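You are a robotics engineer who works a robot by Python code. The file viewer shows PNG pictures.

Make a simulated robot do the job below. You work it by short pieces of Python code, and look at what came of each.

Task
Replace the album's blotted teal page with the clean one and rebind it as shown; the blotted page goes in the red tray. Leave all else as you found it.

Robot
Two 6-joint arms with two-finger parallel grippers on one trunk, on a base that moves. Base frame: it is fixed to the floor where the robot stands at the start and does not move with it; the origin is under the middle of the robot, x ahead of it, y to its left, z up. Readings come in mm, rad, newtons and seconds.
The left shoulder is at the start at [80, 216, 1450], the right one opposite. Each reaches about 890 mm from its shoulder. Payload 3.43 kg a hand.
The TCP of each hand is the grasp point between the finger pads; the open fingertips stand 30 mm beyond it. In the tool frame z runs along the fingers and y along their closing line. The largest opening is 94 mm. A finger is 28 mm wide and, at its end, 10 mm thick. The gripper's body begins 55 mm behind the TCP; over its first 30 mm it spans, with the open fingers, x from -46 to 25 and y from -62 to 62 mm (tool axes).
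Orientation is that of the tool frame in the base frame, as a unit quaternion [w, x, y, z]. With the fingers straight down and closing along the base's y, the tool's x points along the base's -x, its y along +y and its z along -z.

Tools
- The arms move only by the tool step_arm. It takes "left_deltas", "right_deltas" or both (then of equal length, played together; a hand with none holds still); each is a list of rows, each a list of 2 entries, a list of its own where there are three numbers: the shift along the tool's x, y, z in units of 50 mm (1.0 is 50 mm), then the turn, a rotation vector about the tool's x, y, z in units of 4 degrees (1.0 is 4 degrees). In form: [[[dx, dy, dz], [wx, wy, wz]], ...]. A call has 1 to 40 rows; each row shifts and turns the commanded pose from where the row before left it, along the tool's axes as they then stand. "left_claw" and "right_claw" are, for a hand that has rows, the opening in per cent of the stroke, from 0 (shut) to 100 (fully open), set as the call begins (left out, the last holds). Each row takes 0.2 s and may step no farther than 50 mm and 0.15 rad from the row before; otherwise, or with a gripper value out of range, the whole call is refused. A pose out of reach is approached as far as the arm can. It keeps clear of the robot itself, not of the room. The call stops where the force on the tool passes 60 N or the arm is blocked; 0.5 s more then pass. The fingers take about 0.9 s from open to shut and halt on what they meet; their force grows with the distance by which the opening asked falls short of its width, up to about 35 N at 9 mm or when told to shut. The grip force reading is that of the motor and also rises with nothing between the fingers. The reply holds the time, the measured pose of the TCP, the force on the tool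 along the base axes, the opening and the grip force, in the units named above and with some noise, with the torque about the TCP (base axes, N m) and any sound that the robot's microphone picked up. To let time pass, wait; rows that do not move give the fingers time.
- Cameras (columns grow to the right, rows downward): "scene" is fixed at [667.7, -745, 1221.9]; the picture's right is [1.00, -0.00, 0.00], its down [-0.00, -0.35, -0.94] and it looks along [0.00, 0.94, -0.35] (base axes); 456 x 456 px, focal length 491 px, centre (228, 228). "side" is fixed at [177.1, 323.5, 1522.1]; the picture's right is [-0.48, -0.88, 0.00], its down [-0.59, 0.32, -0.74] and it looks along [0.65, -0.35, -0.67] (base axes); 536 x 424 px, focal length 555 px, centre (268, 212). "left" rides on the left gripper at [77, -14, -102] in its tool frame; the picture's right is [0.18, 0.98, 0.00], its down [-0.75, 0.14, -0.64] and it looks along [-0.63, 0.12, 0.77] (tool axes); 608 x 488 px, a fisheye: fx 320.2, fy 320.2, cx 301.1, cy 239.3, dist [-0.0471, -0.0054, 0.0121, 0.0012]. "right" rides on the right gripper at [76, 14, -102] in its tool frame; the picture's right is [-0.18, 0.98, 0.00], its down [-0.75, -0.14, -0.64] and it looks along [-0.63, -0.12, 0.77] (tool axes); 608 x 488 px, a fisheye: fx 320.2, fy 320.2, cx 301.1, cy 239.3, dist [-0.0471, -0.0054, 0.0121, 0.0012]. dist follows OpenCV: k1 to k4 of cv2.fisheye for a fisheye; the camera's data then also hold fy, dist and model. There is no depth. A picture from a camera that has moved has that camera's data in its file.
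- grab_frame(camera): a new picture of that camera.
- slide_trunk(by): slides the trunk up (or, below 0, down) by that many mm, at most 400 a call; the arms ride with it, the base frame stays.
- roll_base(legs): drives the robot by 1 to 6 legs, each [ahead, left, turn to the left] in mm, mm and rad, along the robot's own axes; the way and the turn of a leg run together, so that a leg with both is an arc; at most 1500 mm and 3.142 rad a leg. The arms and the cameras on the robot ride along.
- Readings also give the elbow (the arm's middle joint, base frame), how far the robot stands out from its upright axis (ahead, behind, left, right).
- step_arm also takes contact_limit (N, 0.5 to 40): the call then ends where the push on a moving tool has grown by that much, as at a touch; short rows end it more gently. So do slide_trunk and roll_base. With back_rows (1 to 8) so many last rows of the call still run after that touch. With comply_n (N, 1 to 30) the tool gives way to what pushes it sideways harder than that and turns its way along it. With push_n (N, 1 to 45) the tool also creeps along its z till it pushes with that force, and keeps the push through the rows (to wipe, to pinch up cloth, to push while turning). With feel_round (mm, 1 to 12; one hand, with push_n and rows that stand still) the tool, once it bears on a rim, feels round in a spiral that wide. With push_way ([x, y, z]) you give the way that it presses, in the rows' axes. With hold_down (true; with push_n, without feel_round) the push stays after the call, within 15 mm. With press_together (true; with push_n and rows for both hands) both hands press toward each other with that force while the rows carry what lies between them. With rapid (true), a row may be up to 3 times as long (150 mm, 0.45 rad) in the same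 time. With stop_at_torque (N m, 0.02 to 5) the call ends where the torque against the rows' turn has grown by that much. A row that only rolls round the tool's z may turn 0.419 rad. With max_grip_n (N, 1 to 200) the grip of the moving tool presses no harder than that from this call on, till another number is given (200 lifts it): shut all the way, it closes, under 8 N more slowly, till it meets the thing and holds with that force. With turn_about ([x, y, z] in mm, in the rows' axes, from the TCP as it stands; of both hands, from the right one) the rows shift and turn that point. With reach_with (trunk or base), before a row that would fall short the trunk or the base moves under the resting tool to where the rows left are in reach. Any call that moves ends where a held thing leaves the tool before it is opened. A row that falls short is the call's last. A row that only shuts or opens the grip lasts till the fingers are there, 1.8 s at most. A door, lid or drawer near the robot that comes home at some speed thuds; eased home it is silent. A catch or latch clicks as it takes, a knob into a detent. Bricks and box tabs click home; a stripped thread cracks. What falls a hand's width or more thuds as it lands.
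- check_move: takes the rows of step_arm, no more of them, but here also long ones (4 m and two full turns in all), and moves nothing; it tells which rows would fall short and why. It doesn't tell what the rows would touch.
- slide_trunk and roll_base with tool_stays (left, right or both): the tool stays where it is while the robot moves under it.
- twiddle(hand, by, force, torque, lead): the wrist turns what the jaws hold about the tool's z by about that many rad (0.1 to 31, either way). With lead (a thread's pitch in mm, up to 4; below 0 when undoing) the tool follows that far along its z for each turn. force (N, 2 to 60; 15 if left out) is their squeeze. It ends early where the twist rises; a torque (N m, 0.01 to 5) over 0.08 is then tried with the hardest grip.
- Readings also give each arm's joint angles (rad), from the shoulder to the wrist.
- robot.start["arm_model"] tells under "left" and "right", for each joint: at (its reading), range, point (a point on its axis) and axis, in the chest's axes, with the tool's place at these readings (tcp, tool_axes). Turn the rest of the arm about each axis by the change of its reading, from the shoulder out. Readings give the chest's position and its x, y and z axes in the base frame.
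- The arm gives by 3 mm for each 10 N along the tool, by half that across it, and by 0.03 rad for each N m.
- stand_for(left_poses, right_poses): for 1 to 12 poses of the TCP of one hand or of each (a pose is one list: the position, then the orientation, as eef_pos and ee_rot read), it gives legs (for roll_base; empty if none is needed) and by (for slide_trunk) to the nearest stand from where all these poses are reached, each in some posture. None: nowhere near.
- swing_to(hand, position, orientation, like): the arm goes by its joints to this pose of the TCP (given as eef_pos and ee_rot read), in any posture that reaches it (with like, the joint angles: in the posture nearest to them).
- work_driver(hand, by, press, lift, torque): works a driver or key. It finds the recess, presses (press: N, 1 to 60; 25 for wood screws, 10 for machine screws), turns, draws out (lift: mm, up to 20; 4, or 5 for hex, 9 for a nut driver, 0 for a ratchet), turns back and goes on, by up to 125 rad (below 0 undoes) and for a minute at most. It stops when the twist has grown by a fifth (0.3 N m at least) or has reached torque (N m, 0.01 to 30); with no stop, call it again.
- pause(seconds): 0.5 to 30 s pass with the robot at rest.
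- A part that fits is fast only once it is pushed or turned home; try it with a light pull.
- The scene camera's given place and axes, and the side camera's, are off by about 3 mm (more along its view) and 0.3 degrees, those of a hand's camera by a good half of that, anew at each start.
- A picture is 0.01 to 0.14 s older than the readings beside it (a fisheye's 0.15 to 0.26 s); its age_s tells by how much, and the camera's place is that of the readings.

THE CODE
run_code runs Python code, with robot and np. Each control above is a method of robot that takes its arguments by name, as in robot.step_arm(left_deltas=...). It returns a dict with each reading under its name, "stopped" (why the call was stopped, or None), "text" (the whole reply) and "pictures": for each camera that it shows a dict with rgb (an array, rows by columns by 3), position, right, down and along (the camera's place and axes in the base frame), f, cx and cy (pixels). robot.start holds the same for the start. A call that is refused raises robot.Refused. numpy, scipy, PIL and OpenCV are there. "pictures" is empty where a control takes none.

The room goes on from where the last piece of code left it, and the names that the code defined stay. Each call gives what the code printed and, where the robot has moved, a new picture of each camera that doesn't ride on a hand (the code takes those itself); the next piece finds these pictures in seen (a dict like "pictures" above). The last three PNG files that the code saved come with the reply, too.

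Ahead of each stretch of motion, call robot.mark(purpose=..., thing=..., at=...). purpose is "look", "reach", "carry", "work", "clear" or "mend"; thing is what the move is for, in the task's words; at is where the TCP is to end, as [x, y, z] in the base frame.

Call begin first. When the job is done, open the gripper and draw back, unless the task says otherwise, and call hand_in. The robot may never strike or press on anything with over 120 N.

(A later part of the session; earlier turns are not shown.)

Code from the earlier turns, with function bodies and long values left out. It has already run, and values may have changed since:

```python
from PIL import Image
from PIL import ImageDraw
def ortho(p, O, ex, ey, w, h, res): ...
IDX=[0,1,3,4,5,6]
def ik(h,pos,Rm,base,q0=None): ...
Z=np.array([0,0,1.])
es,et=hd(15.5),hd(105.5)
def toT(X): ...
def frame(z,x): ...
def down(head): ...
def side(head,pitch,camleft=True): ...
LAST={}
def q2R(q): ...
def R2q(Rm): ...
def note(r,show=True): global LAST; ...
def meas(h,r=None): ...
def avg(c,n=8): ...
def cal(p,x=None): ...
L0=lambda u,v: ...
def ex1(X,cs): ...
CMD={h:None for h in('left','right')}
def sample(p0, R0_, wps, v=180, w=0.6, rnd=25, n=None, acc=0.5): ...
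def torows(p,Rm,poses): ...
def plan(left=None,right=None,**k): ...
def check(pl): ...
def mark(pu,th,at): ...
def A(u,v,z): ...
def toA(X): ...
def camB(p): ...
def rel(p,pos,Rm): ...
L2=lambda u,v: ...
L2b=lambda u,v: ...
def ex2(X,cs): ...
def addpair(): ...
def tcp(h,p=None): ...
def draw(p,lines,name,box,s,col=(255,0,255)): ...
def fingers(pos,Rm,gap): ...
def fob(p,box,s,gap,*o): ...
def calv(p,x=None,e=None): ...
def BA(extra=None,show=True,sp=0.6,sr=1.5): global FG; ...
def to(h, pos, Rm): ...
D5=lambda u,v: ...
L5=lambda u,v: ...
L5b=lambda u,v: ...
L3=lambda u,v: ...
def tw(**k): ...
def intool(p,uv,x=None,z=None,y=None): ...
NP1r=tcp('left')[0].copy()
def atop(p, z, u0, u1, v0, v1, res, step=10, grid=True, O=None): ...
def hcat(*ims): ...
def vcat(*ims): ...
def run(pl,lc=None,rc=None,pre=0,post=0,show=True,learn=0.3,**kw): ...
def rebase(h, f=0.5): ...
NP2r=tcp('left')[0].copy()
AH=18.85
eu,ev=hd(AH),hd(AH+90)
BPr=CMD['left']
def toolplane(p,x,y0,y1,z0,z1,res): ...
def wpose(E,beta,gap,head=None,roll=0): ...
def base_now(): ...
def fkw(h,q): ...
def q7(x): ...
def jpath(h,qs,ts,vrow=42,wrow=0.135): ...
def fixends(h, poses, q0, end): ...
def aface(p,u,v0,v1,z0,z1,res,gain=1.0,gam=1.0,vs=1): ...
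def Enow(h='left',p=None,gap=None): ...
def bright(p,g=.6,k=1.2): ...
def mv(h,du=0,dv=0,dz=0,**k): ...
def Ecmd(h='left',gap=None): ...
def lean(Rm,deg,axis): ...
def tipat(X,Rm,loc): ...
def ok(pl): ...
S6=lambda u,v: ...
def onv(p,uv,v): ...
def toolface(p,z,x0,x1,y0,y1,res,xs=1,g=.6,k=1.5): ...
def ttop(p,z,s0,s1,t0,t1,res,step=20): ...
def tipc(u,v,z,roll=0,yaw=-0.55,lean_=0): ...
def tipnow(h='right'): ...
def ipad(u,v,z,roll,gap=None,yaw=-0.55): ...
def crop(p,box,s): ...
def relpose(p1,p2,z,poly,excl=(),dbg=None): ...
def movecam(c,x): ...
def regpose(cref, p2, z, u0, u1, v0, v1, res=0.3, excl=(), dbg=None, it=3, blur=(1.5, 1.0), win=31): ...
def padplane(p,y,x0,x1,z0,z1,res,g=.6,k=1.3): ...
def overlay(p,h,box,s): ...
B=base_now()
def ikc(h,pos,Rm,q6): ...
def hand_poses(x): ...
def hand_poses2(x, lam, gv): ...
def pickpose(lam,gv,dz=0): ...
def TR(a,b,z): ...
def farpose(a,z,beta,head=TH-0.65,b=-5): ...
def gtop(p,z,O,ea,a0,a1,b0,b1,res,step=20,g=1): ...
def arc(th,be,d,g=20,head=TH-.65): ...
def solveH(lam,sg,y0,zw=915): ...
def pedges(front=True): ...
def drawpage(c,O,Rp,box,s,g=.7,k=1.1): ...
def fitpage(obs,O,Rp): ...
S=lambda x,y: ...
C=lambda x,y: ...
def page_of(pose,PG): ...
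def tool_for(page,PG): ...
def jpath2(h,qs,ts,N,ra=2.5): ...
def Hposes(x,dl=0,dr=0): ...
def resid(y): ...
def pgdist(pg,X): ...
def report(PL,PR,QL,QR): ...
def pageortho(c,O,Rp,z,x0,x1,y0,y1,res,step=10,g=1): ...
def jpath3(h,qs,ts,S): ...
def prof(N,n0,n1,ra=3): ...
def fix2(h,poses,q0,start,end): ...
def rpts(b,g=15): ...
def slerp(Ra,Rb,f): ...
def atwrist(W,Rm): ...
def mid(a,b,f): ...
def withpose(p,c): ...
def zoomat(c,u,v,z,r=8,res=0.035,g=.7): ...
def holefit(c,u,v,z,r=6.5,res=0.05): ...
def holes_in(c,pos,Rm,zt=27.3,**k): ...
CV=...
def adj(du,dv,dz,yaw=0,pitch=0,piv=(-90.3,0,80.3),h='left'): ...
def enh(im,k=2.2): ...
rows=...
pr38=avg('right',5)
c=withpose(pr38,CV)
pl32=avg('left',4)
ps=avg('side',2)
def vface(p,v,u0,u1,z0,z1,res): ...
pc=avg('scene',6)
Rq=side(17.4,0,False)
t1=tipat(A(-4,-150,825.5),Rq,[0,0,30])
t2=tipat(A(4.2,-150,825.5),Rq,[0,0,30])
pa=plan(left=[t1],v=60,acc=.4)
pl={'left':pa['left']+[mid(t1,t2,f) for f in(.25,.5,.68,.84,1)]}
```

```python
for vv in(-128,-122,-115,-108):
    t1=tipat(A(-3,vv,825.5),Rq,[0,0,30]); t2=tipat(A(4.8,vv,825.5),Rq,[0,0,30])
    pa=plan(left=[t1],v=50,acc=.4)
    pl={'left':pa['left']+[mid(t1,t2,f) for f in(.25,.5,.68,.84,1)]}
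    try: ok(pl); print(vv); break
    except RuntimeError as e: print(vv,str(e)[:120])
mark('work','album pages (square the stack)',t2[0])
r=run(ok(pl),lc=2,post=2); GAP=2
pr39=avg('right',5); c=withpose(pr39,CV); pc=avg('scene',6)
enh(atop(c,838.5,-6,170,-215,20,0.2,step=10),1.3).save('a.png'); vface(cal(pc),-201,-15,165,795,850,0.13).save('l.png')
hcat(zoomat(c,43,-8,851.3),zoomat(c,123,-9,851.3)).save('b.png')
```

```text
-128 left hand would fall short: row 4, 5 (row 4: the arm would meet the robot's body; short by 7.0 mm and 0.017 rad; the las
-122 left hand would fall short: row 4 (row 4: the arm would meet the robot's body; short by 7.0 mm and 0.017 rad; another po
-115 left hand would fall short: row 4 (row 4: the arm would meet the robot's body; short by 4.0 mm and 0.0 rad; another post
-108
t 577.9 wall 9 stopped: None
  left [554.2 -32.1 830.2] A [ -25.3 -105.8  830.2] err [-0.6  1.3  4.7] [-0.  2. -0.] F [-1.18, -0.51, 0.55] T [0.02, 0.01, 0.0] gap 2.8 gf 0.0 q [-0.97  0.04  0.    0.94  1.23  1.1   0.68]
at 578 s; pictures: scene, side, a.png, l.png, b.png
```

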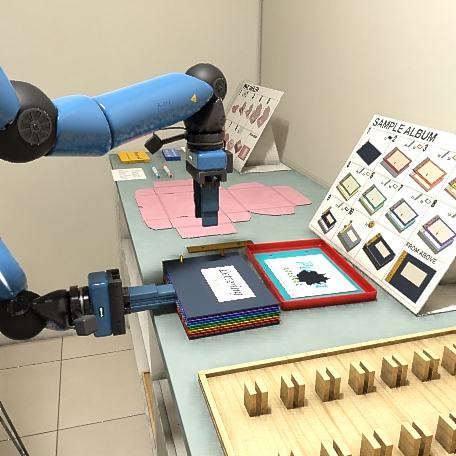

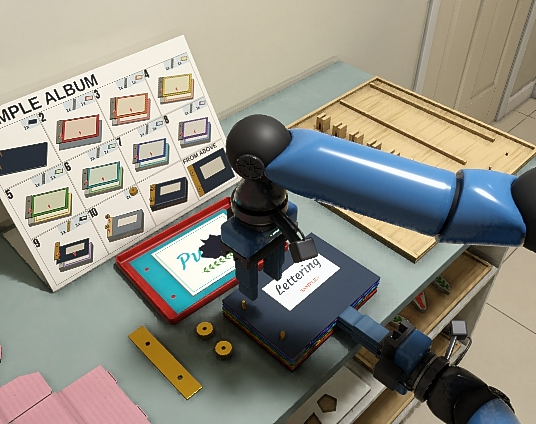

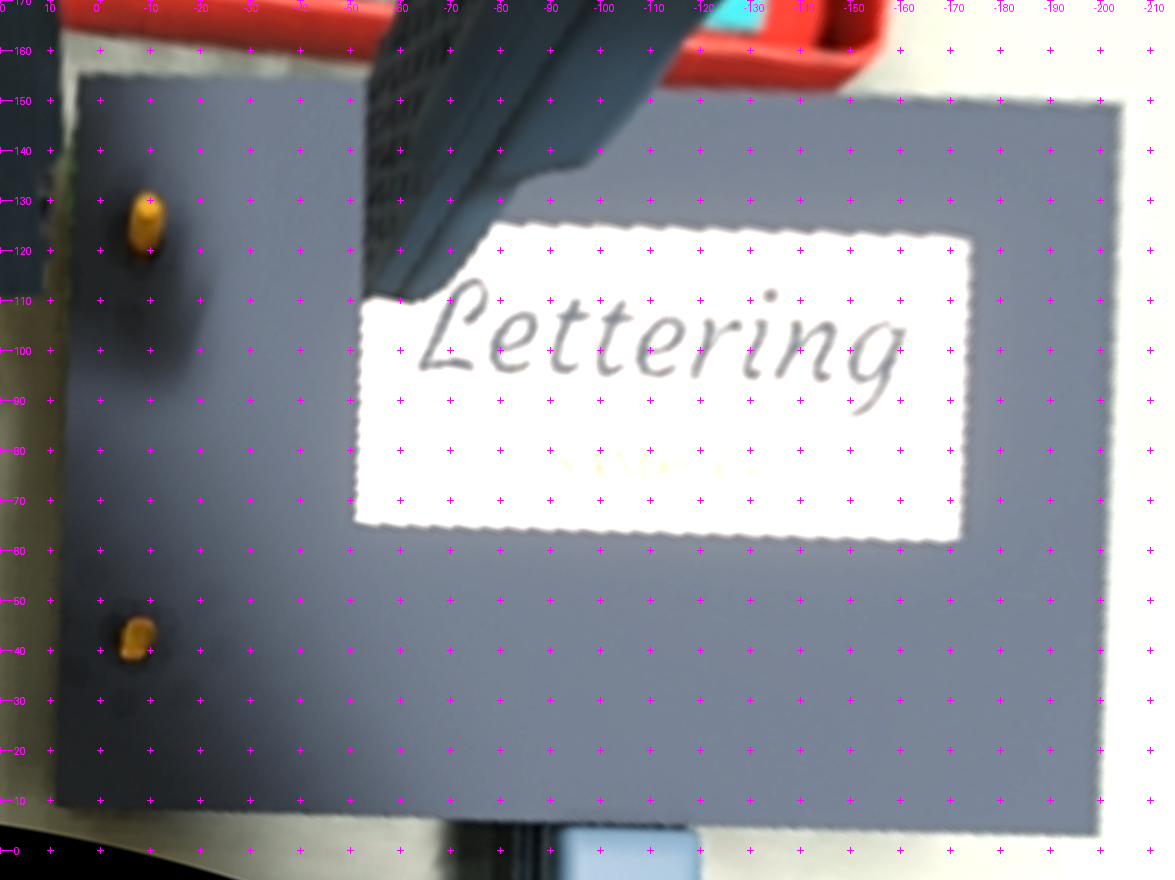

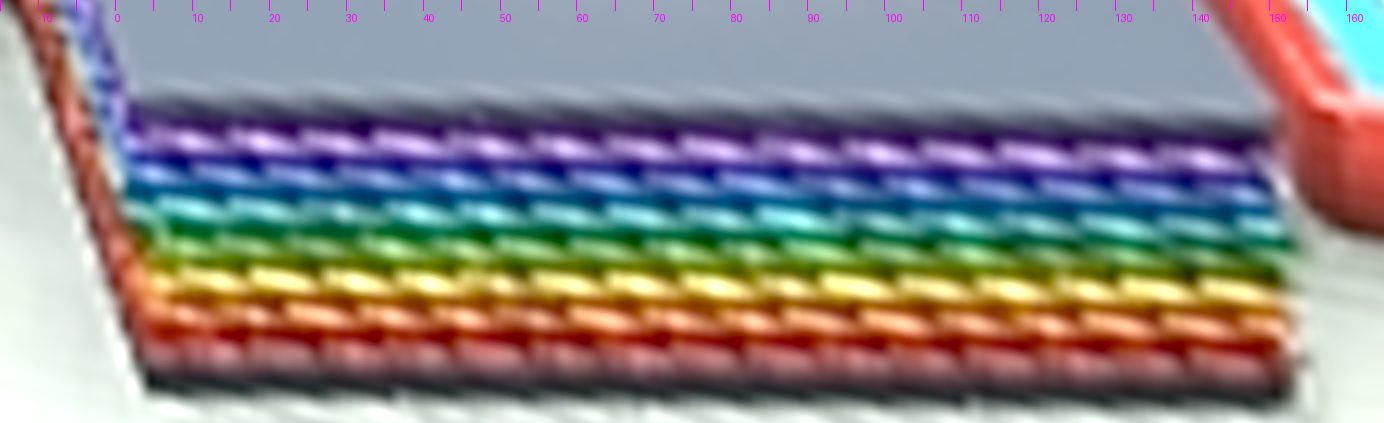

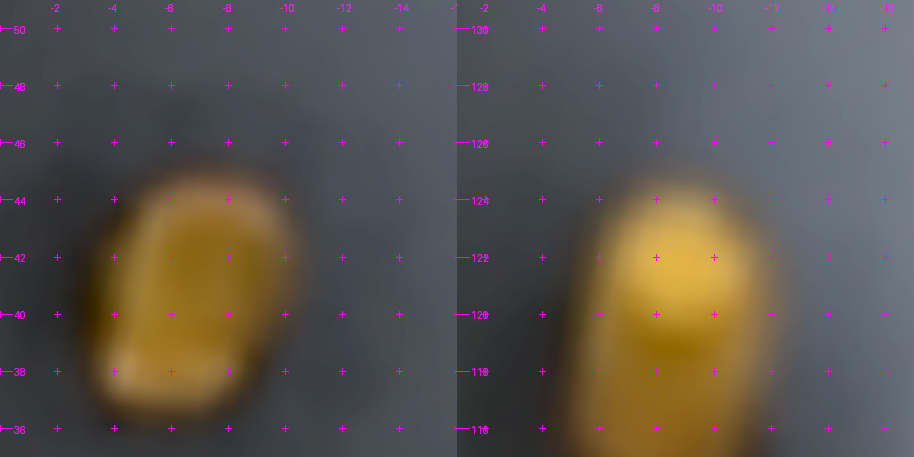

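```python
print(BPr,NP1r,NP2r)
BAR_H=(np.array([656.2,242.9,885]),down(15.5))
print(ik('left',*BAR_H,B))
qa=np.array(LAST['left_joint angles'])[IDX]
up1=(A(-45,-92,880),side(17,8,False)); qu=ikc('left',*up1,qa); print(qu)
qb=[s for s in ik('left',*BAR_H,B) if s[4]<0 and abs(s[3])<.3][0]
for f in np.linspace(0,1,13):
    q=qu*(1-f)+qb*f; p,Rm,pts=fkw('left',q7(q)); print(q.round(2),'tip',toT(p+Rm@[0,0,30]).round(0),'cam',toT(p+Rm@[77,-14,-102]).round(0),'wr',toT(pts[5]).round(0))
HOLD=(A(73,-188,890),down(AH+90)); print(ik('right',*HOLD,B))
```

```text
(array([655.95 , 245.591, 830.712]), array([[-0.964, -0.267,  0.   ],
       [-0.267,  0.964,  0.   ],
       [ 0.   ,  0.   , -1.   ]])) [627.455 158.196 831.548] [674.855 169.572 831.765]
[array([ 0.01,  0.56,  1.06, -0.  , -1.61, -0.01])]
[-1.   -0.16  1.44  1.55  1.01  0.27]
[-1.   -0.16  1.44  1.55  1.01  0.27] tip [ 24. -28. 878.] cam [-103. -108.  910.] wr [-209.  -33.  910.]
[-0.92 -0.1   1.41  1.42  0.79  0.25] tip [ 57. -71. 899.] cam [ -82. -131.  920.] wr [-175.  -40.  917.]
[-0.83 -0.04  1.38  1.29  0.57  0.22] tip [  87. -108.  915.] cam [ -62. -147.  925.] wr [-139.  -43.  926.]
[-0.75  0.02  1.35  1.16  0.36  0.2 ] tip [ 113. -137.  924.] cam [ -40. -154.  926.] wr [-101.  -40.  937.]
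[-0.66  0.08  1.31  1.03  0.14  0.18] tip [ 137. -155.  924.] cam [ -17. -151.  923.] wr [-63. -33. 949.]
[-0.58  0.14  1.28  0.9  -0.08  0.15] tip [ 159. -159.  916.] cam [   7. -138.  918.] wr [-25. -21. 962.]
[-0.5   0.2   1.25  0.78 -0.3   0.13] tip [ 180. -149.  901.] cam [  32. -114.  912.] wr [ 13.  -3. 977.]
[-0.41  0.26  1.22  0.65 -0.52  0.11] tip [ 199. -123.  881.] cam [ 55. -79. 909.] wr [ 49.  19. 993.]
[-0.33  0.32  1.19  0.52 -0.74  0.08] tip [214. -80. 862.] cam [ 76. -34. 910.] wr [  83.   47. 1010.]
[-0.24  0.38  1.16  0.39 -0.96  0.06] tip [223. -22. 846.] cam [ 92.  17. 917.] wr [ 115.   79. 1029.]
[-0.16  0.44  1.12  0.26 -1.17  0.04] tip [222.  47. 838.] cam [104.  74. 932.] wr [ 143.  116. 1048.]
[-0.07  0.5   1.09  0.13 -1.39  0.01] tip [211. 124. 841.] cam [110. 131. 956.] wr [ 167.  157. 1069.]
[ 0.01  0.56  1.06  0.   -1.61 -0.01] tip [189. 201. 856.] cam [111. 187. 987.] wr [ 187.  201. 1091.]
[array([-0.25,  0.38,  1.36,  0.  , -1.74, -1.38])]
at 578 s; pictures: none, as the robot has not moved
```

```python
back=(CMD['left'][0]-14*eu+12*Z,CMD['left'][1]); q0b=ikc('left',*back,qa)
qs=[qa,q0b,ikc('left',A(-40,-70,885),side(19,8,False),qu),np.array([-.5,-.16,1.62,.75,.5,.5]),np.array([-.17,.08,1.55,.22,-.15,.38]),np.array([-.03,.36,1.36,.04,-1.0,.12]),qb]
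ts=[0,.045,.15,.36,.56,.78,1]
N=26; PL,QL=jpath3('left',qs,ts,prof(N,0,N,2.5)); PL=fixends('left',PL,qa,BAR_H)
for (p,Rm),q in zip(PL,QL):
    pts=fkw('left',q7(q))[2]; print(q.round(2),'tip',toT(p+Rm@[0,0,30]).round(0),'cam',toT(p+Rm@[77,-14,-102]).round(0),'wr',toT(pts[5]).round(0))
check({'left':PL})
```

```text
[-0.98  0.03  0.94  1.23  1.11  0.67] tip [ 41. -39. 826.] cam [ -89. -120.  840.] wr [-194.  -46.  830.]
[-1.01  0.01  0.98  1.26  1.13  0.65] tip [ 32. -40. 828.] cam [ -98. -121.  842.] wr [-203.  -46.  833.]
[-1.   -0.06  1.12  1.35  1.11  0.53] tip [ 26. -21. 835.] cam [-100. -107.  854.] wr [-208.  -36.  849.]
[-0.98 -0.16  1.37  1.5   1.05  0.32] tip [ 22.  -1. 857.] cam [-101.  -89.  884.] wr [-210.  -20.  888.]
[-0.94 -0.2   1.49  1.55  0.98  0.25] tip [ 29.  -1. 880.] cam [-95. -85. 912.] wr [-203.  -14.  915.]
[-0.87 -0.2   1.54  1.45  0.9   0.29] tip [ 50.  -3. 914.] cam [-80. -83. 938.] wr [-184.   -8.  929.]
[-0.77 -0.19  1.58  1.28  0.8   0.36] tip [ 73.   1. 957.] cam [-61. -74. 962.] wr [-161.    5.  942.]
[-0.67 -0.18  1.6   1.06  0.7   0.43] tip [ 93.   9. 995.] cam [-42. -61. 979.] wr [-136.   23.  953.]
[-0.56 -0.17  1.62  0.86  0.58  0.49] tip [ 111.   16. 1016.] cam [-25. -47. 982.] wr [-114.   44.  960.]
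[-0.48 -0.15  1.62  0.71  0.46  0.5 ] tip [ 128.   22. 1020.] cam [ -8. -33. 976.] wr [-96.  62. 966.]
[-0.39 -0.12  1.61  0.57  0.34  0.49] tip [ 152.   29. 1019.] cam [ 15. -18. 968.] wr [-72.  78. 974.]
[-0.32 -0.07  1.6   0.45  0.2   0.46] tip [ 182.   40. 1017.] cam [ 44.   1. 963.] wr [-43.  94. 986.]
[-0.25 -0.    1.58  0.33  0.06  0.43] tip [ 214.   57. 1013.] cam [ 74.  24. 960.] wr [ -13.  110. 1002.]
[-0.19  0.06  1.56  0.25 -0.09  0.39] tip [ 242.   76. 1005.] cam [ 99.  48. 958.] wr [  14.  125. 1017.]
[-0.15  0.11  1.54  0.19 -0.24  0.36] tip [262.  92. 991.] cam [115.  68. 955.] wr [  36.  137. 1031.]
[-0.11  0.17  1.51  0.14 -0.41  0.31] tip [278. 110. 972.] cam [127.  89. 952.] wr [  58.  149. 1044.]
[-0.08  0.22  1.47  0.1  -0.58  0.25] tip [286. 128. 952.] cam [134. 110. 950.] wr [  79.  160. 1057.]
[-0.06  0.28  1.43  0.07 -0.75  0.19] tip [288. 146. 932.] cam [137. 129. 951.] wr [  98.  170. 1069.]
[-0.04  0.33  1.39  0.05 -0.91  0.14] tip [283. 161. 915.] cam [136. 145. 955.] wr [ 116.  178. 1079.]
[-0.03  0.38  1.34  0.04 -1.05  0.11] tip [274. 172. 900.] cam [134. 156. 960.] wr [ 131.  183. 1087.]
[-0.01  0.42  1.29  0.02 -1.18  0.08] tip [262. 181. 888.] cam [130. 166. 965.] wr [ 145.  189. 1092.]
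[-0.    0.46  1.24  0.01 -1.31  0.05] tip [245. 189. 876.] cam [125. 174. 971.] wr [ 158.  194. 1096.]
[ 0.    0.5   1.18  0.01 -1.42  0.02] tip [226. 196. 867.] cam [120. 180. 977.] wr [ 170.  198. 1096.]
[ 0.01  0.53  1.11  0.   -1.53  0.  ] tip [205. 200. 860.] cam [114. 185. 982.] wr [ 180.  200. 1094.]
[ 0.01  0.55  1.07  0.   -1.59 -0.01] tip [191. 200. 856.] cam [111. 186. 986.] wr [ 185.  201. 1092.]
[ 0.01  0.56  1.06  0.   -1.61 -0.01] tip [186. 200. 855.] cam [110. 186. 987.] wr [ 187.  201. 1091.]
left hand would fall short: row 13, 14, 15, 16, 17, 18, 19, 20, 21, 22, 23, 24, 25, 26 (row 13: the arm would meet the other arm; short by 13.0 mm and 0.07 rad; another posture of the arm reaches the last pose; with reach_with the robot looks for a place from which the rows are in reach)
at 578 s; pictures: scene, side
```

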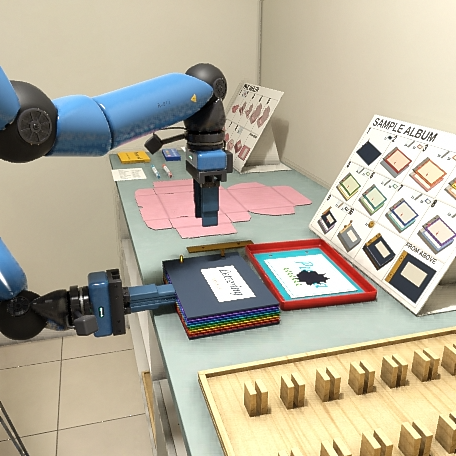

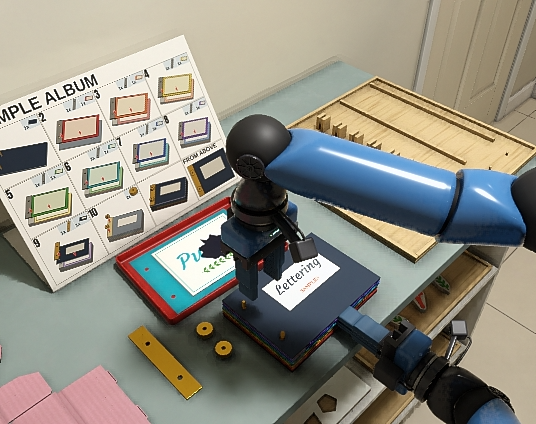

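```python
qs=[qa,q0b,ikc('left',A(-42,-60,882),side(19,8,False),qu),np.array([-.4,-.3,1.6,.62,.55,.85]),np.array([-.06,-.05,1.55,.12,-.1,.6]),np.array([0,.3,1.38,.02,-1.0,.15]),qb]
ts=[0,.05,.16,.38,.58,.79,1]
N=26; PL,QL=jpath3('left',qs,ts,prof(N,0,N,2.5)); PL=fixends('left',PL,qa,BAR_H)
PR=plan(right=[HOLD],v=110,w=.62)['right']; print(len(PR)); PR=PR+[PR[-1]]*(N-len(PR))
for (p,Rm),q,b in zip(PL,QL,PR):
    pts=fkw('left',q7(q))[2]; print(q.round(2),'tip',toT(p+Rm@[0,0,30]).round(0),'cam',toT(p+Rm@[77,-14,-102]).round(0),'Rtip',toT(b[0]+b[1]@[0,0,30]).round(0),'Rcam',toT(b[0]+b[1]@[76,14,-102]).round(0))
pl={'left':PL,'right':PR}; check(pl)
```

```text
16
[-0.98  0.03  0.94  1.23  1.11  0.67] tip [ 41. -39. 826.] cam [ -88. -120.  840.] Rtip [122.  60. 914.] Rcam [  46.   69. 1046.]
[-1.    0.02  0.97  1.25  1.13  0.65] tip [ 33. -41. 828.] cam [ -97. -121.  842.] Rtip [122.  52. 912.] Rcam [  45.   56. 1044.]
[-1.   -0.04  1.09  1.33  1.12  0.56] tip [ 27. -26. 834.] cam [-100. -110.  851.] Rtip [122.  40. 908.] Rcam [  45.   34. 1040.]
[-0.98 -0.15  1.34  1.47  1.05  0.36] tip [ 24.  -5. 855.] cam [-100.  -92.  881.] Rtip [121.  26. 904.] Rcam [  46.   12. 1036.]
[-0.94 -0.22  1.49  1.54  0.98  0.26] tip [ 23.   7. 872.] cam [-102.  -77.  904.] Rtip [121.  14. 900.] Rcam [  47.  -10. 1032.]
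[-0.87 -0.25  1.53  1.47  0.91  0.32] tip [ 32.  19. 887.] cam [-95. -62. 916.] Rtip [121.   1. 896.] Rcam [  50.  -31. 1028.]
[-0.77 -0.27  1.56  1.29  0.83  0.46] tip [ 47.  38. 916.] cam [-83. -41. 934.] Rtip [120. -12. 892.] Rcam [  54.  -52. 1024.]
[-0.65 -0.28  1.58  1.06  0.75  0.63] tip [ 60.  58. 945.] cam [-74. -18. 948.] Rtip [120. -25. 888.] Rcam [  59.  -73. 1020.]
[-0.52 -0.3   1.59  0.83  0.66  0.77] tip [ 70.  74. 962.] cam [-66.   2. 953.] Rtip [120. -38. 884.] Rcam [  64.  -92. 1016.]
[-0.41 -0.3   1.6   0.64  0.57  0.85] tip [ 78.  86. 963.] cam [-58.  19. 945.] Rtip [119. -51. 879.] Rcam [  71. -111. 1011.]
[-0.33 -0.29  1.6   0.51  0.46  0.84] tip [ 92.  96. 955.] cam [-45.  32. 932.] Rtip [119. -64. 875.] Rcam [  78. -130. 1007.]
[-0.24 -0.24  1.59  0.38  0.33  0.8 ] tip [119. 109. 949.] cam [-19.  48. 921.] Rtip [119. -77. 871.] Rcam [  85. -147. 1003.]
[-0.16 -0.18  1.58  0.26  0.19  0.73] tip [152. 127. 946.] cam [ 13.  69. 914.] Rtip [118. -90. 867.] Rcam [  93. -163.  999.]
[-0.09 -0.11  1.56  0.17  0.04  0.66] tip [184. 147. 941.] cam [ 43.  92. 910.] Rtip [ 118. -103.  863.] Rcam [ 101. -179.  995.]
[-0.06 -0.04  1.55  0.12 -0.12  0.59] tip [208. 159. 933.] cam [ 66. 108. 909.] Rtip [ 118. -111.  861.] Rcam [ 106. -188.  993.]
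[-0.04  0.02  1.53  0.09 -0.29  0.51] tip [228. 166. 920.] cam [ 82. 121. 908.] Rtip [ 118. -114.  860.] Rcam [ 108. -190.  992.]
[-0.02  0.1   1.5   0.06 -0.48  0.4 ] tip [243. 174. 906.] cam [ 94. 135. 910.] Rtip [ 118. -114.  860.] Rcam [ 108. -190.  992.]
[-0.01  0.17  1.46  0.04 -0.68  0.3 ] tip [252. 181. 893.] cam [103. 149. 915.] Rtip [ 118. -114.  860.] Rcam [ 108. -190.  992.]
[-0.    0.25  1.42  0.03 -0.86  0.2 ] tip [254. 188. 883.] cam [109. 160. 925.] Rtip [ 118. -114.  860.] Rcam [ 108. -190.  992.]
[ 0.    0.31  1.37  0.02 -1.02  0.14] tip [251. 192. 877.] cam [112. 168. 937.] Rtip [ 118. -114.  860.] Rcam [ 108. -190.  992.]
[ 0.    0.37  1.32  0.01 -1.16  0.1 ] tip [244. 194. 871.] cam [114. 174. 948.] Rtip [ 118. -114.  860.] Rcam [ 108. -190.  992.]
[ 0.01  0.42  1.26  0.01 -1.3   0.05] tip [233. 197. 865.] cam [114. 179. 960.] Rtip [ 118. -114.  860.] Rcam [ 108. -190.  992.]
[ 0.01  0.48  1.2   0.   -1.42  0.02] tip [218. 199. 860.] cam [112. 183. 970.] Rtip [ 118. -114.  860.] Rcam [ 108. -190.  992.]
[ 0.01  0.52  1.12  0.   -1.53 -0.  ] tip [202. 200. 857.] cam [111. 186. 980.] Rtip [ 118. -114.  860.] Rcam [ 108. -190.  992.]
[ 0.01  0.55  1.08  0.   -1.59 -0.01] tip [190. 200. 855.] cam [110. 186. 985.] Rtip [ 118. -114.  860.] Rcam [ 108. -190.  992.]
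[ 0.01  0.56  1.06 -0.   -1.61 -0.01] tip [186. 200. 855.] cam [110. 186. 987.] Rtip [ 118. -114.  860.] Rcam [ 108. -190.  992.]
every row is in reach
at 578 s; pictures: scene, side
```

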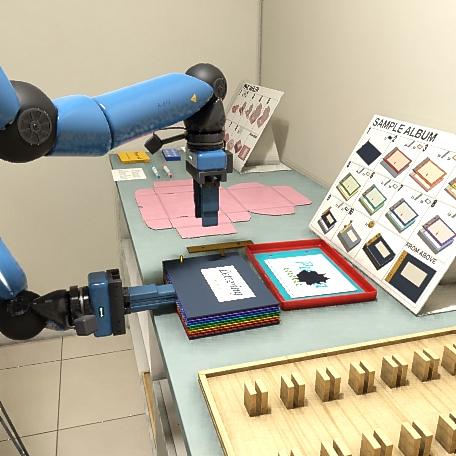

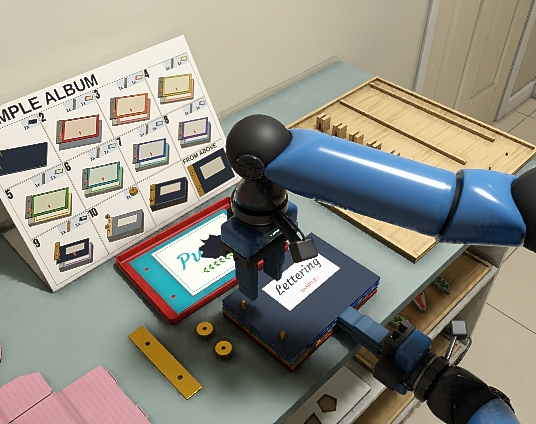

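```python
mark('reach','brass bar',BAR_H[0])
r=run(ok({h:pl[h][:4] for h in pl})) if False else None
r=run(ok(pl),lc=42,rc=6,post=1)
pl33=avg('left',4)
Image.fromarray(bright(pl33,.8,1.)).resize((1216,976),Image.LANCZOS).save('l.png')
ttop(cal(pl33),804,95,275,95,245,0.17).save('a.png')
print(toT(tcp('left',pl33)[0]))
```

```text
Traceback (most recent call last):
  File "code155", line 3, in <module>
    r=run(ok(pl),lc=42,rc=6,post=1)
  File "code27", line 6, in run
    t0=time.time(); r=note(robot.step_arm(**a,**kw),False)
                           ~~~~~~~~~~~~~~^^^^^^^^^^
Refused: row 12 steps farther than a row can; nothing moved
at 578 s; pictures: scene, side
```

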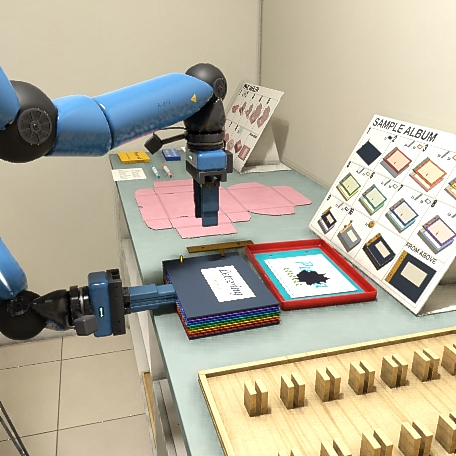

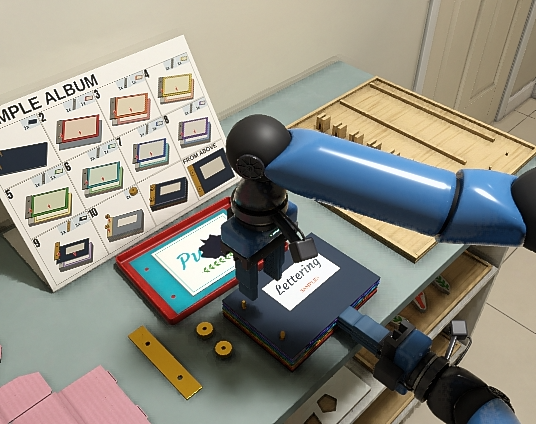

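```python
PL,QL=jpath('left',qs,ts,vrow=38,wrow=0.135); PL=fixends('left',PL,qa,BAR_H); N=len(PL)
PL=[mid(CMD['left'],back,.25)]+[p for p in PL if True]
PL=PL[1:]; print(N,[toT(p+Rm@[0,0,30]).round(0).tolist() for p,Rm in PL[:7]])
PR=plan(right=[HOLD],v=110,w=.62)['right']; PR=PR+[PR[-1]]*(N-len(PR))
pl={'left':PL,'right':PR}
mark('reach','brass bar',BAR_H[0])
r=run(ok(pl),rc=6,post=1)
pl33=avg('left',4)
Image.fromarray(bright(pl33,.8,1.)).resize((1216,976),Image.LANCZOS).save('l.png')
ttop(cal(pl33),804,95,275,95,245,0.17).save('a.png')
print(toT(tcp('left',pl33)[0]))
```

```text
28 [[36.0, -41.0, 827.0], [27.0, -25.0, 835.0], [24.0, -8.0, 851.0], [23.0, 8.0, 872.0], [40.0, 29.0, 901.0], [53.0, 48.0, 930.0], [63.0, 63.0, 951.0]]
t 583.9 wall 12 stopped: None
  left [655.2 246.1 887.4] A [160.2 124.8 887.4] err [-1.   3.2  2.4] [-4. -1.  8.] F [-0.2, 0.5, -0.6] T [0.02, -0.01, 0.01] gap 2.8 gf 0.0 q [ 0.01  0.56  0.    1.07  0.   -1.63 -0.01]
  right [672.3 -78.  891. ] A [  71.6 -187.4  891. ] err [-1.5  0.1  1. ] [-1. -4. -2.] F [-0.2, -0.2, -0.1] T [0.01, -0.01, -0.06] gap 5.4 gf 0.0 q [-0.25  0.38  0.    1.37 -0.   -1.74 -1.38]
[185.8 202.9 887.9]
at 584 s; pictures: scene, side, l.png, a.png
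```

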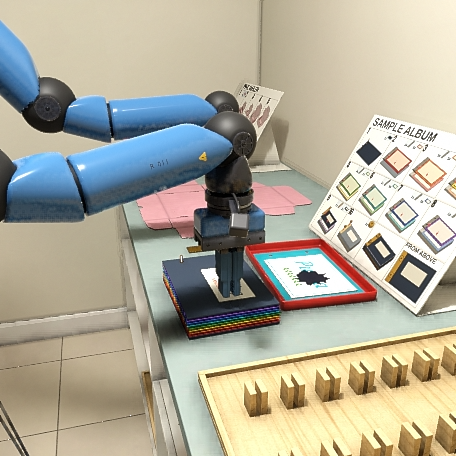

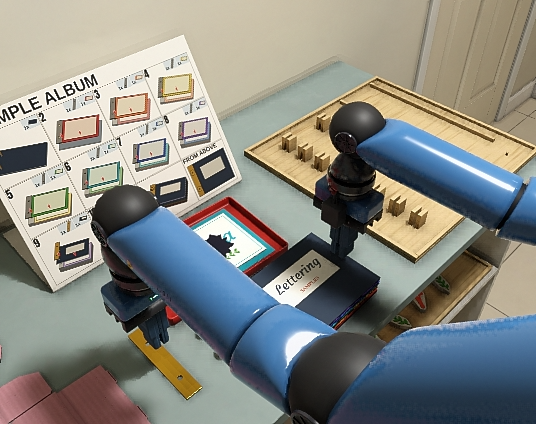

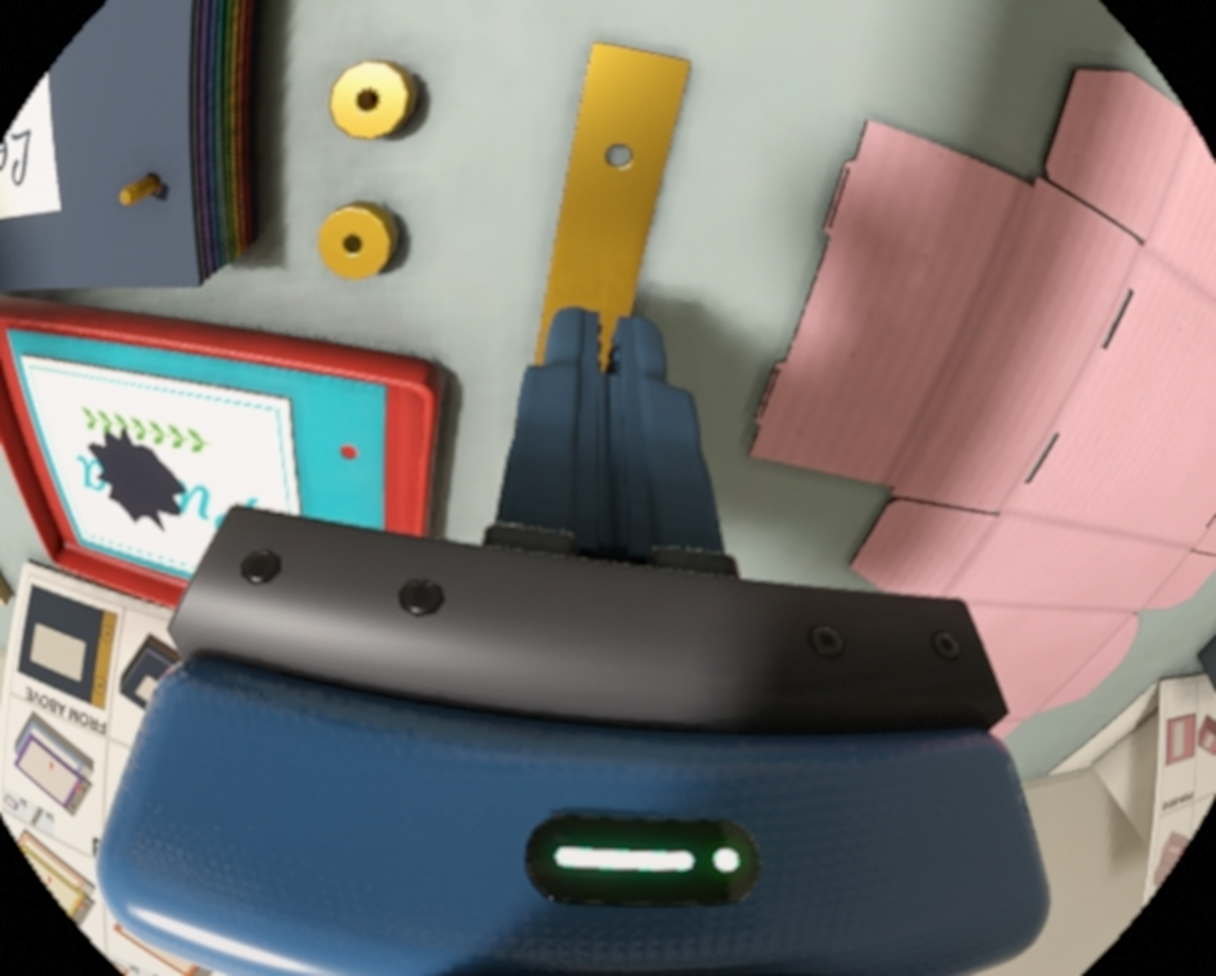

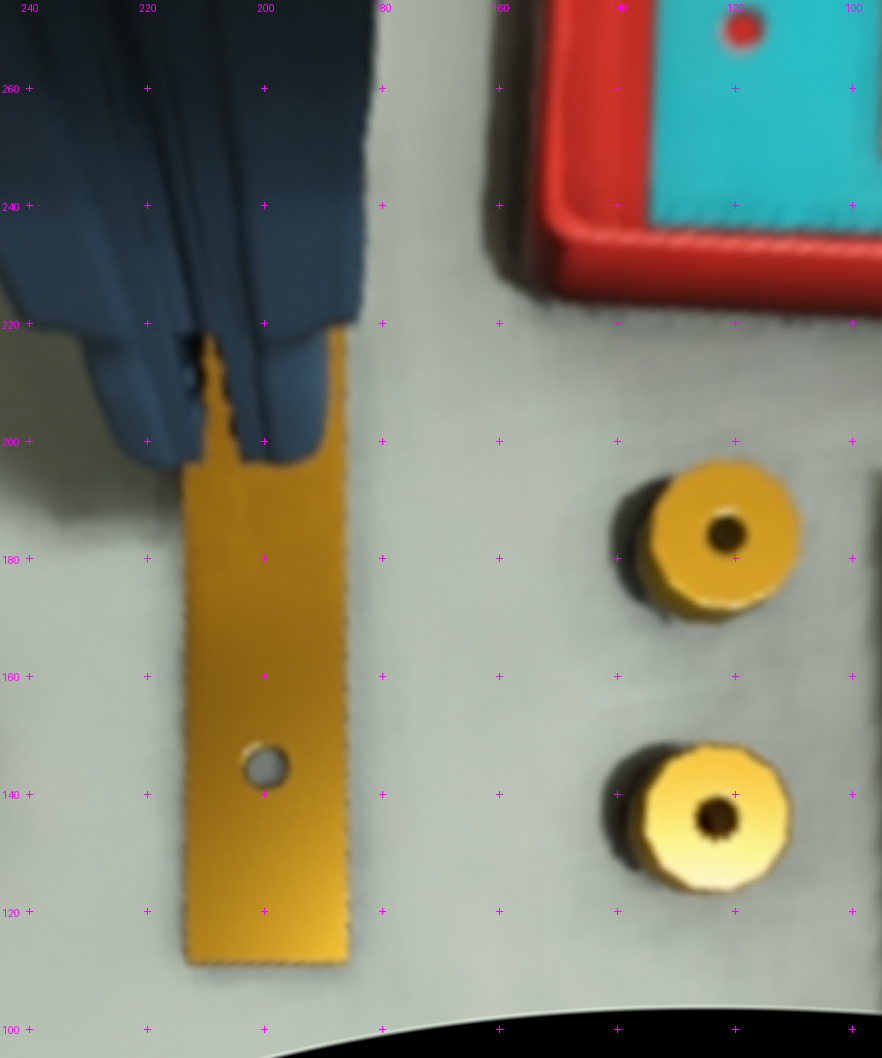

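```python
p,Rm=CMD['left']; Rb=lean(Rm,-.35,Z)
tg=(p-1.1*es-3.0*et-56.4*Z,Rb)
mark('reach','brass bar',tg[0])
r=run(ok(plan(left=[(tg[0]+25*Z,Rb),tg],v=55,acc=.6)),lc=42,post=3)
pl34=avg('left',3)
ttop(cal(pl34),804,95,275,155,245,0.17).save('a.png'); print(toT(tcp('left',pl34)[0]))
```

```text
t 586.4 wall 3 stopped: None
  left [656.5 242.3 833.3] A [160.2 120.8 833.3] err [0.6 2.6 4.7] [-4. -1.  6.] F [0.13, 0.47, 0.29] T [0.01, 0.01, -0.01] gap 41.9 gf 0.0 q [ 0.01  0.59  0.    0.83  0.   -1.43 -0.01]
[185.9 199.6 832.7]
at 586 s; pictures: scene, side, a.png
```

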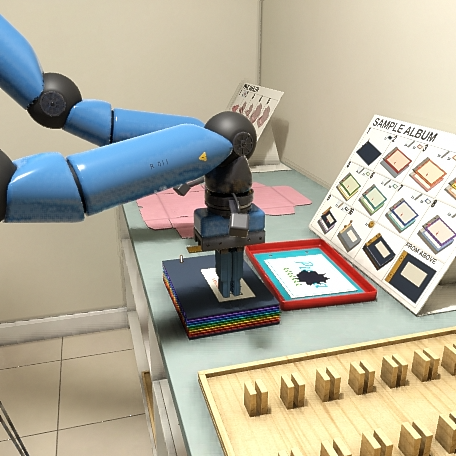

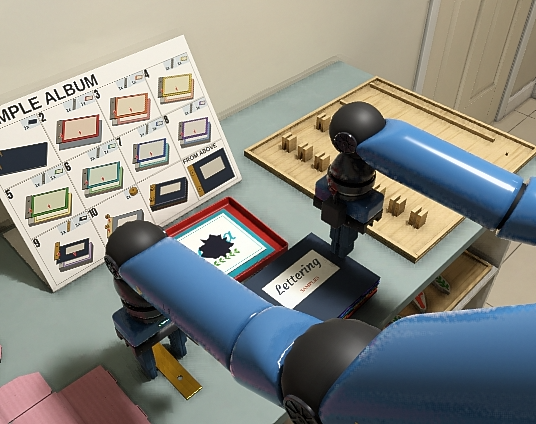

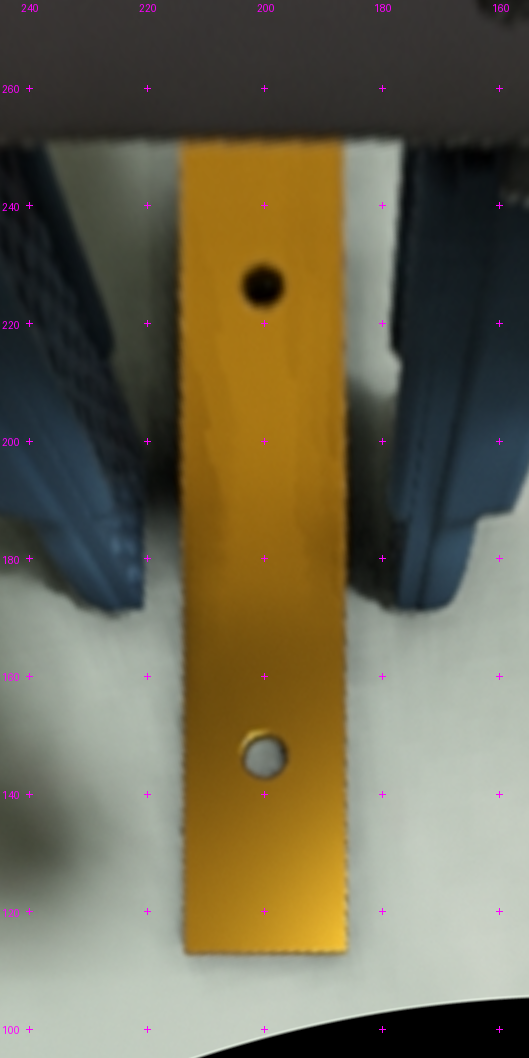

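```python
p,Rm=CMD['left']
r=run(ok({'left':[(p+.3*es+.3*et-d*Z,Rm) for d in(.8,1.5,2.0)]}),post=3)
r=run({'left':[CMD['left']]*2},lc=18,post=3,max_grip_n=24)
pl35=avg('left',3); pos,Rm=tcp('left',pl35); print(toT(pos))
ttop(cal(pl35),pos[2]-27,95,275,155,245,0.17).save('a.png')
```

```text
t 587.7 wall 2 stopped: None
  left [656.3 242.1 830.3] A [159.9 120.7 830.3] err [0.1 2.  3.7] [-2. -0.  6.] F [-0.75, -0.34, 2.04] T [0.06, 0.04, -0.01] gap 41.9 gf 0.1 q [ 0.01  0.6   0.    0.82  0.   -1.41 -0.01]
t 589.5 wall 3 stopped: None
  left [656.4 242.3 830.3] A [160.1 120.8 830.3] err [0.2 2.2 3.7] [-5. -5.  6.] F [0.54, -0.04, 3.25] T [0.08, 0.02, 0.02] gap 27.4 gf 22.8 q [ 0.01  0.6   0.    0.82  0.   -1.41 -0.01]
[186.2 199.2 830.8]
at 590 s; pictures: scene, side, a.png
```

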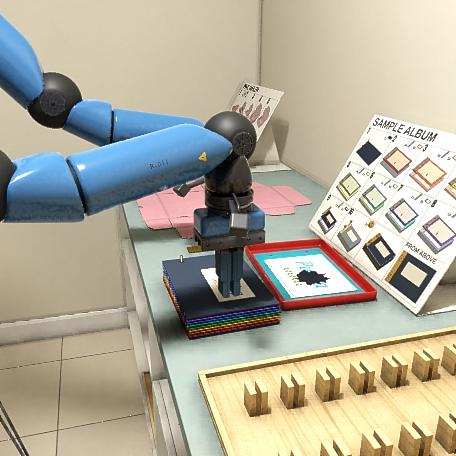

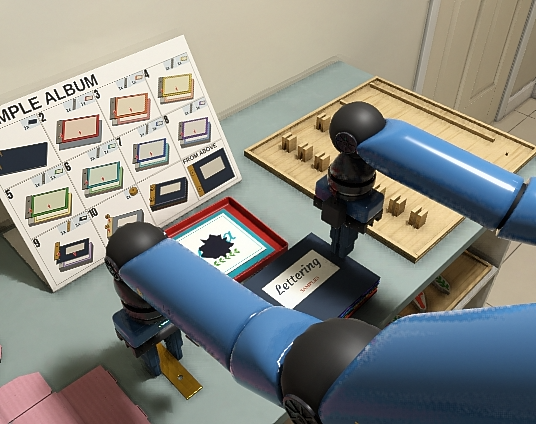

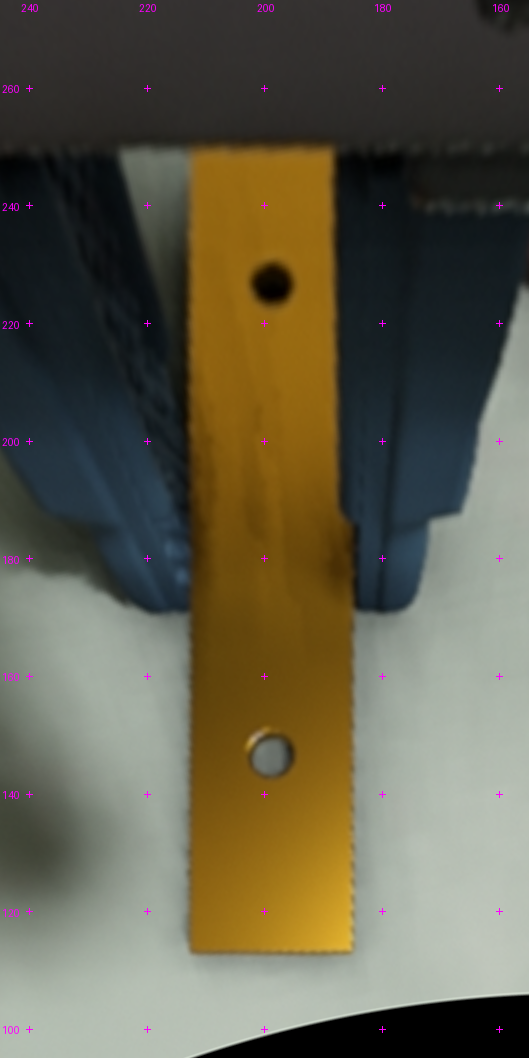

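```python
p,Rm=CMD['left']; Rbar=down(17.45)
tg=(A(81,42-2,888-3.7),Rbar)
mark('carry','brass bar, onto the posts',A(81.8,-8,869))
r=run(ok(plan(left=[(p+48*Z-5*et,Rm),tg],v=90,rnd=22)),post=1)
pl36=avg('left',5); CL=cal(pl36); pos,Rm=tcp('left',pl36); print(toA(pos),toA(CL['position']))
atop(CL,838.5,-5,170,-190,70,0.22).save('b.png')
zb=(pos+Rm@[0,0,26.6])[2]
vcat(hcat(zoomat(CL,42,-7,851.3),zoomat(CL,122,-9,851.3)),hcat(zoomat(CL,42,42,zb),zoomat(CL,122,40,zb))).save('a.png')
```

```text
t 592.2 wall 6 stopped: None
  left [605.3 143.2 886.7] A [ 79.7  43.6 886.7] err [-2.4  3.   2.4] [-5.  3.  7.] F [0.3, -0.5, -1.2] T [-0.01, 0.02, -0.02] gap 27.4 gf 22.8 q [-0.17  0.34  0.    1.42  0.   -1.76  0.21]
[ 78.8  43.2 886.7] [  4.9  31.9 989.6]
at 592 s; pictures: scene, side, b.png, a.png
```

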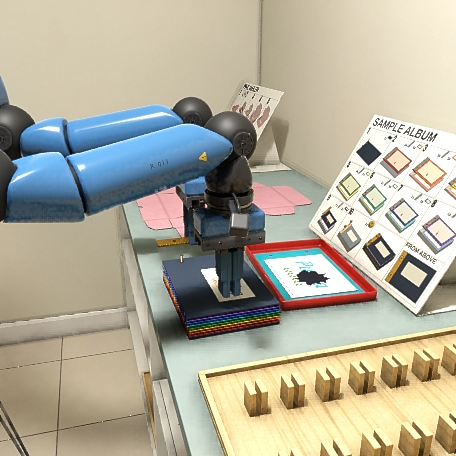

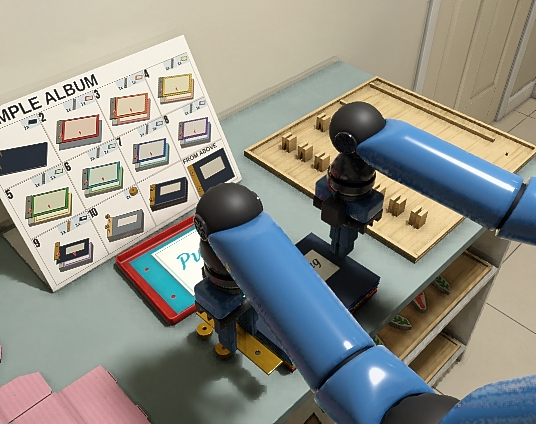

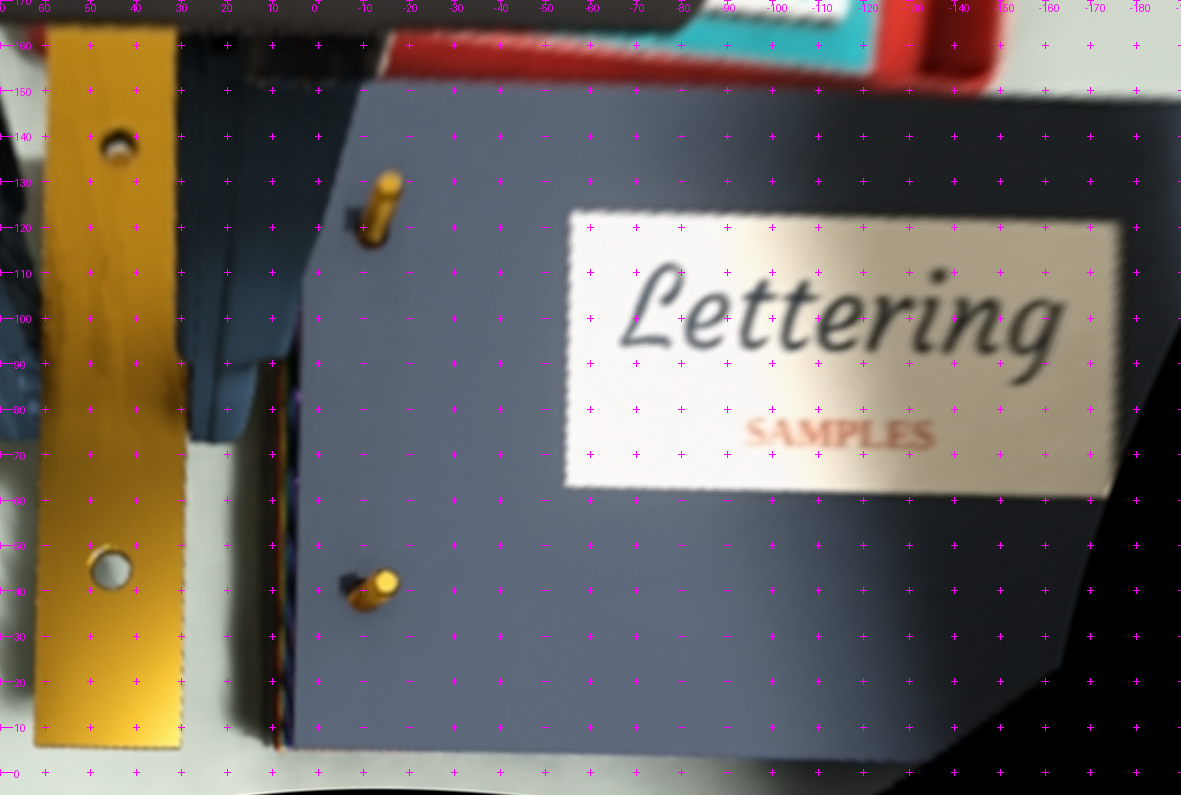

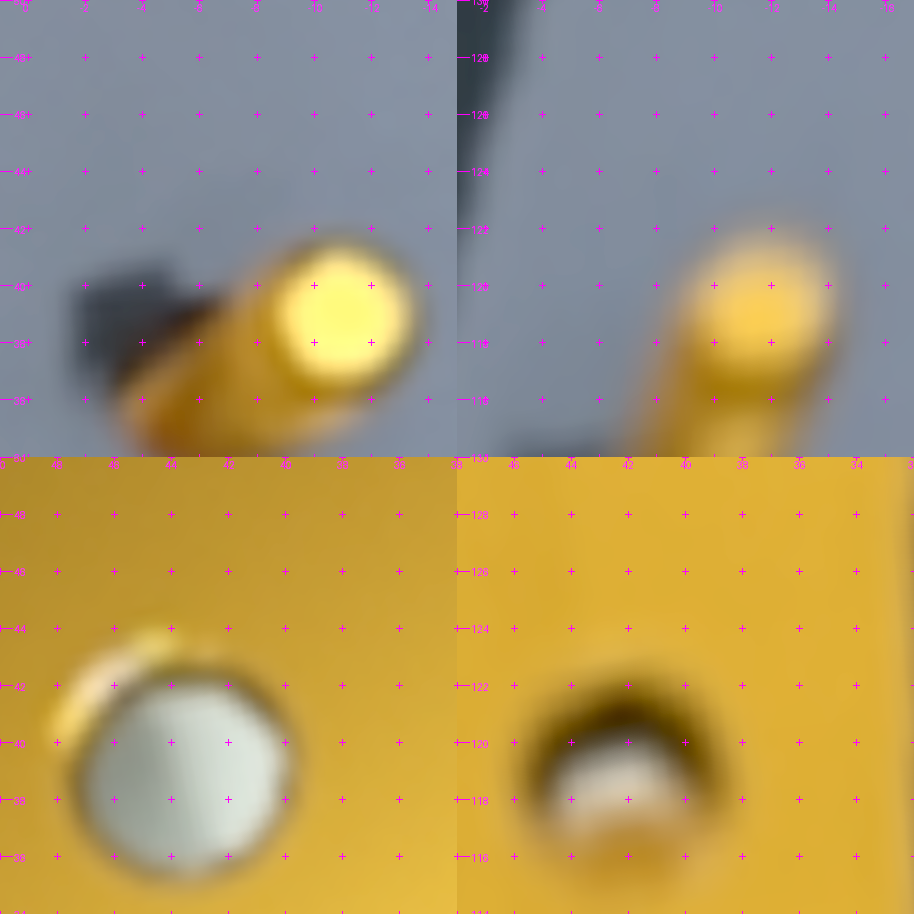

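```python
REF4=CL; POSTS=np.array([[39.0,-10.9],[119.2,-11.8]])
p,Rm=CMD['left']; tg=(p-54.2*ev-2.5*Z,lean(Rm,.45,Z))
r=run(ok(plan(left=[tg],v=55,acc=.6)),post=2)
pl37=avg('left',5)
LEX2=[[(235,140),(380,140),(420,300),(190,300)],[(0,245),(608,290),(608,488),(0,488)]]
c2,pos2,R2=regpose(REF4,pl37,838.5,55,130,-180,-48,excl=LEX2,blur=(1,1),dbg='b.png')
print(toA(pos2)); holes_in(c2,pos2,R2,zt=27.2).save('a.png')
```

```text
t 594.5 wall 5 stopped: None
  left [624.2  91.9 884.8] A [ 81.  -11.1 884.8] err [-1.  3.  3.] [-5.  3. -1.] F [0.26, -0.07, -1.44] T [-0.04, -0.01, 0.01] gap 27.4 gf 22.5 q [-0.28  0.38  0.    1.34  0.   -1.73  0.32]
reg n 99 res 0.14 shift [-2.  -0.4 -0.4] rot [ 2.4  3.8 12.6]
[ 77.6 -12.9 884.7]
at 595 s; pictures: scene, side, b.png, a.png
```

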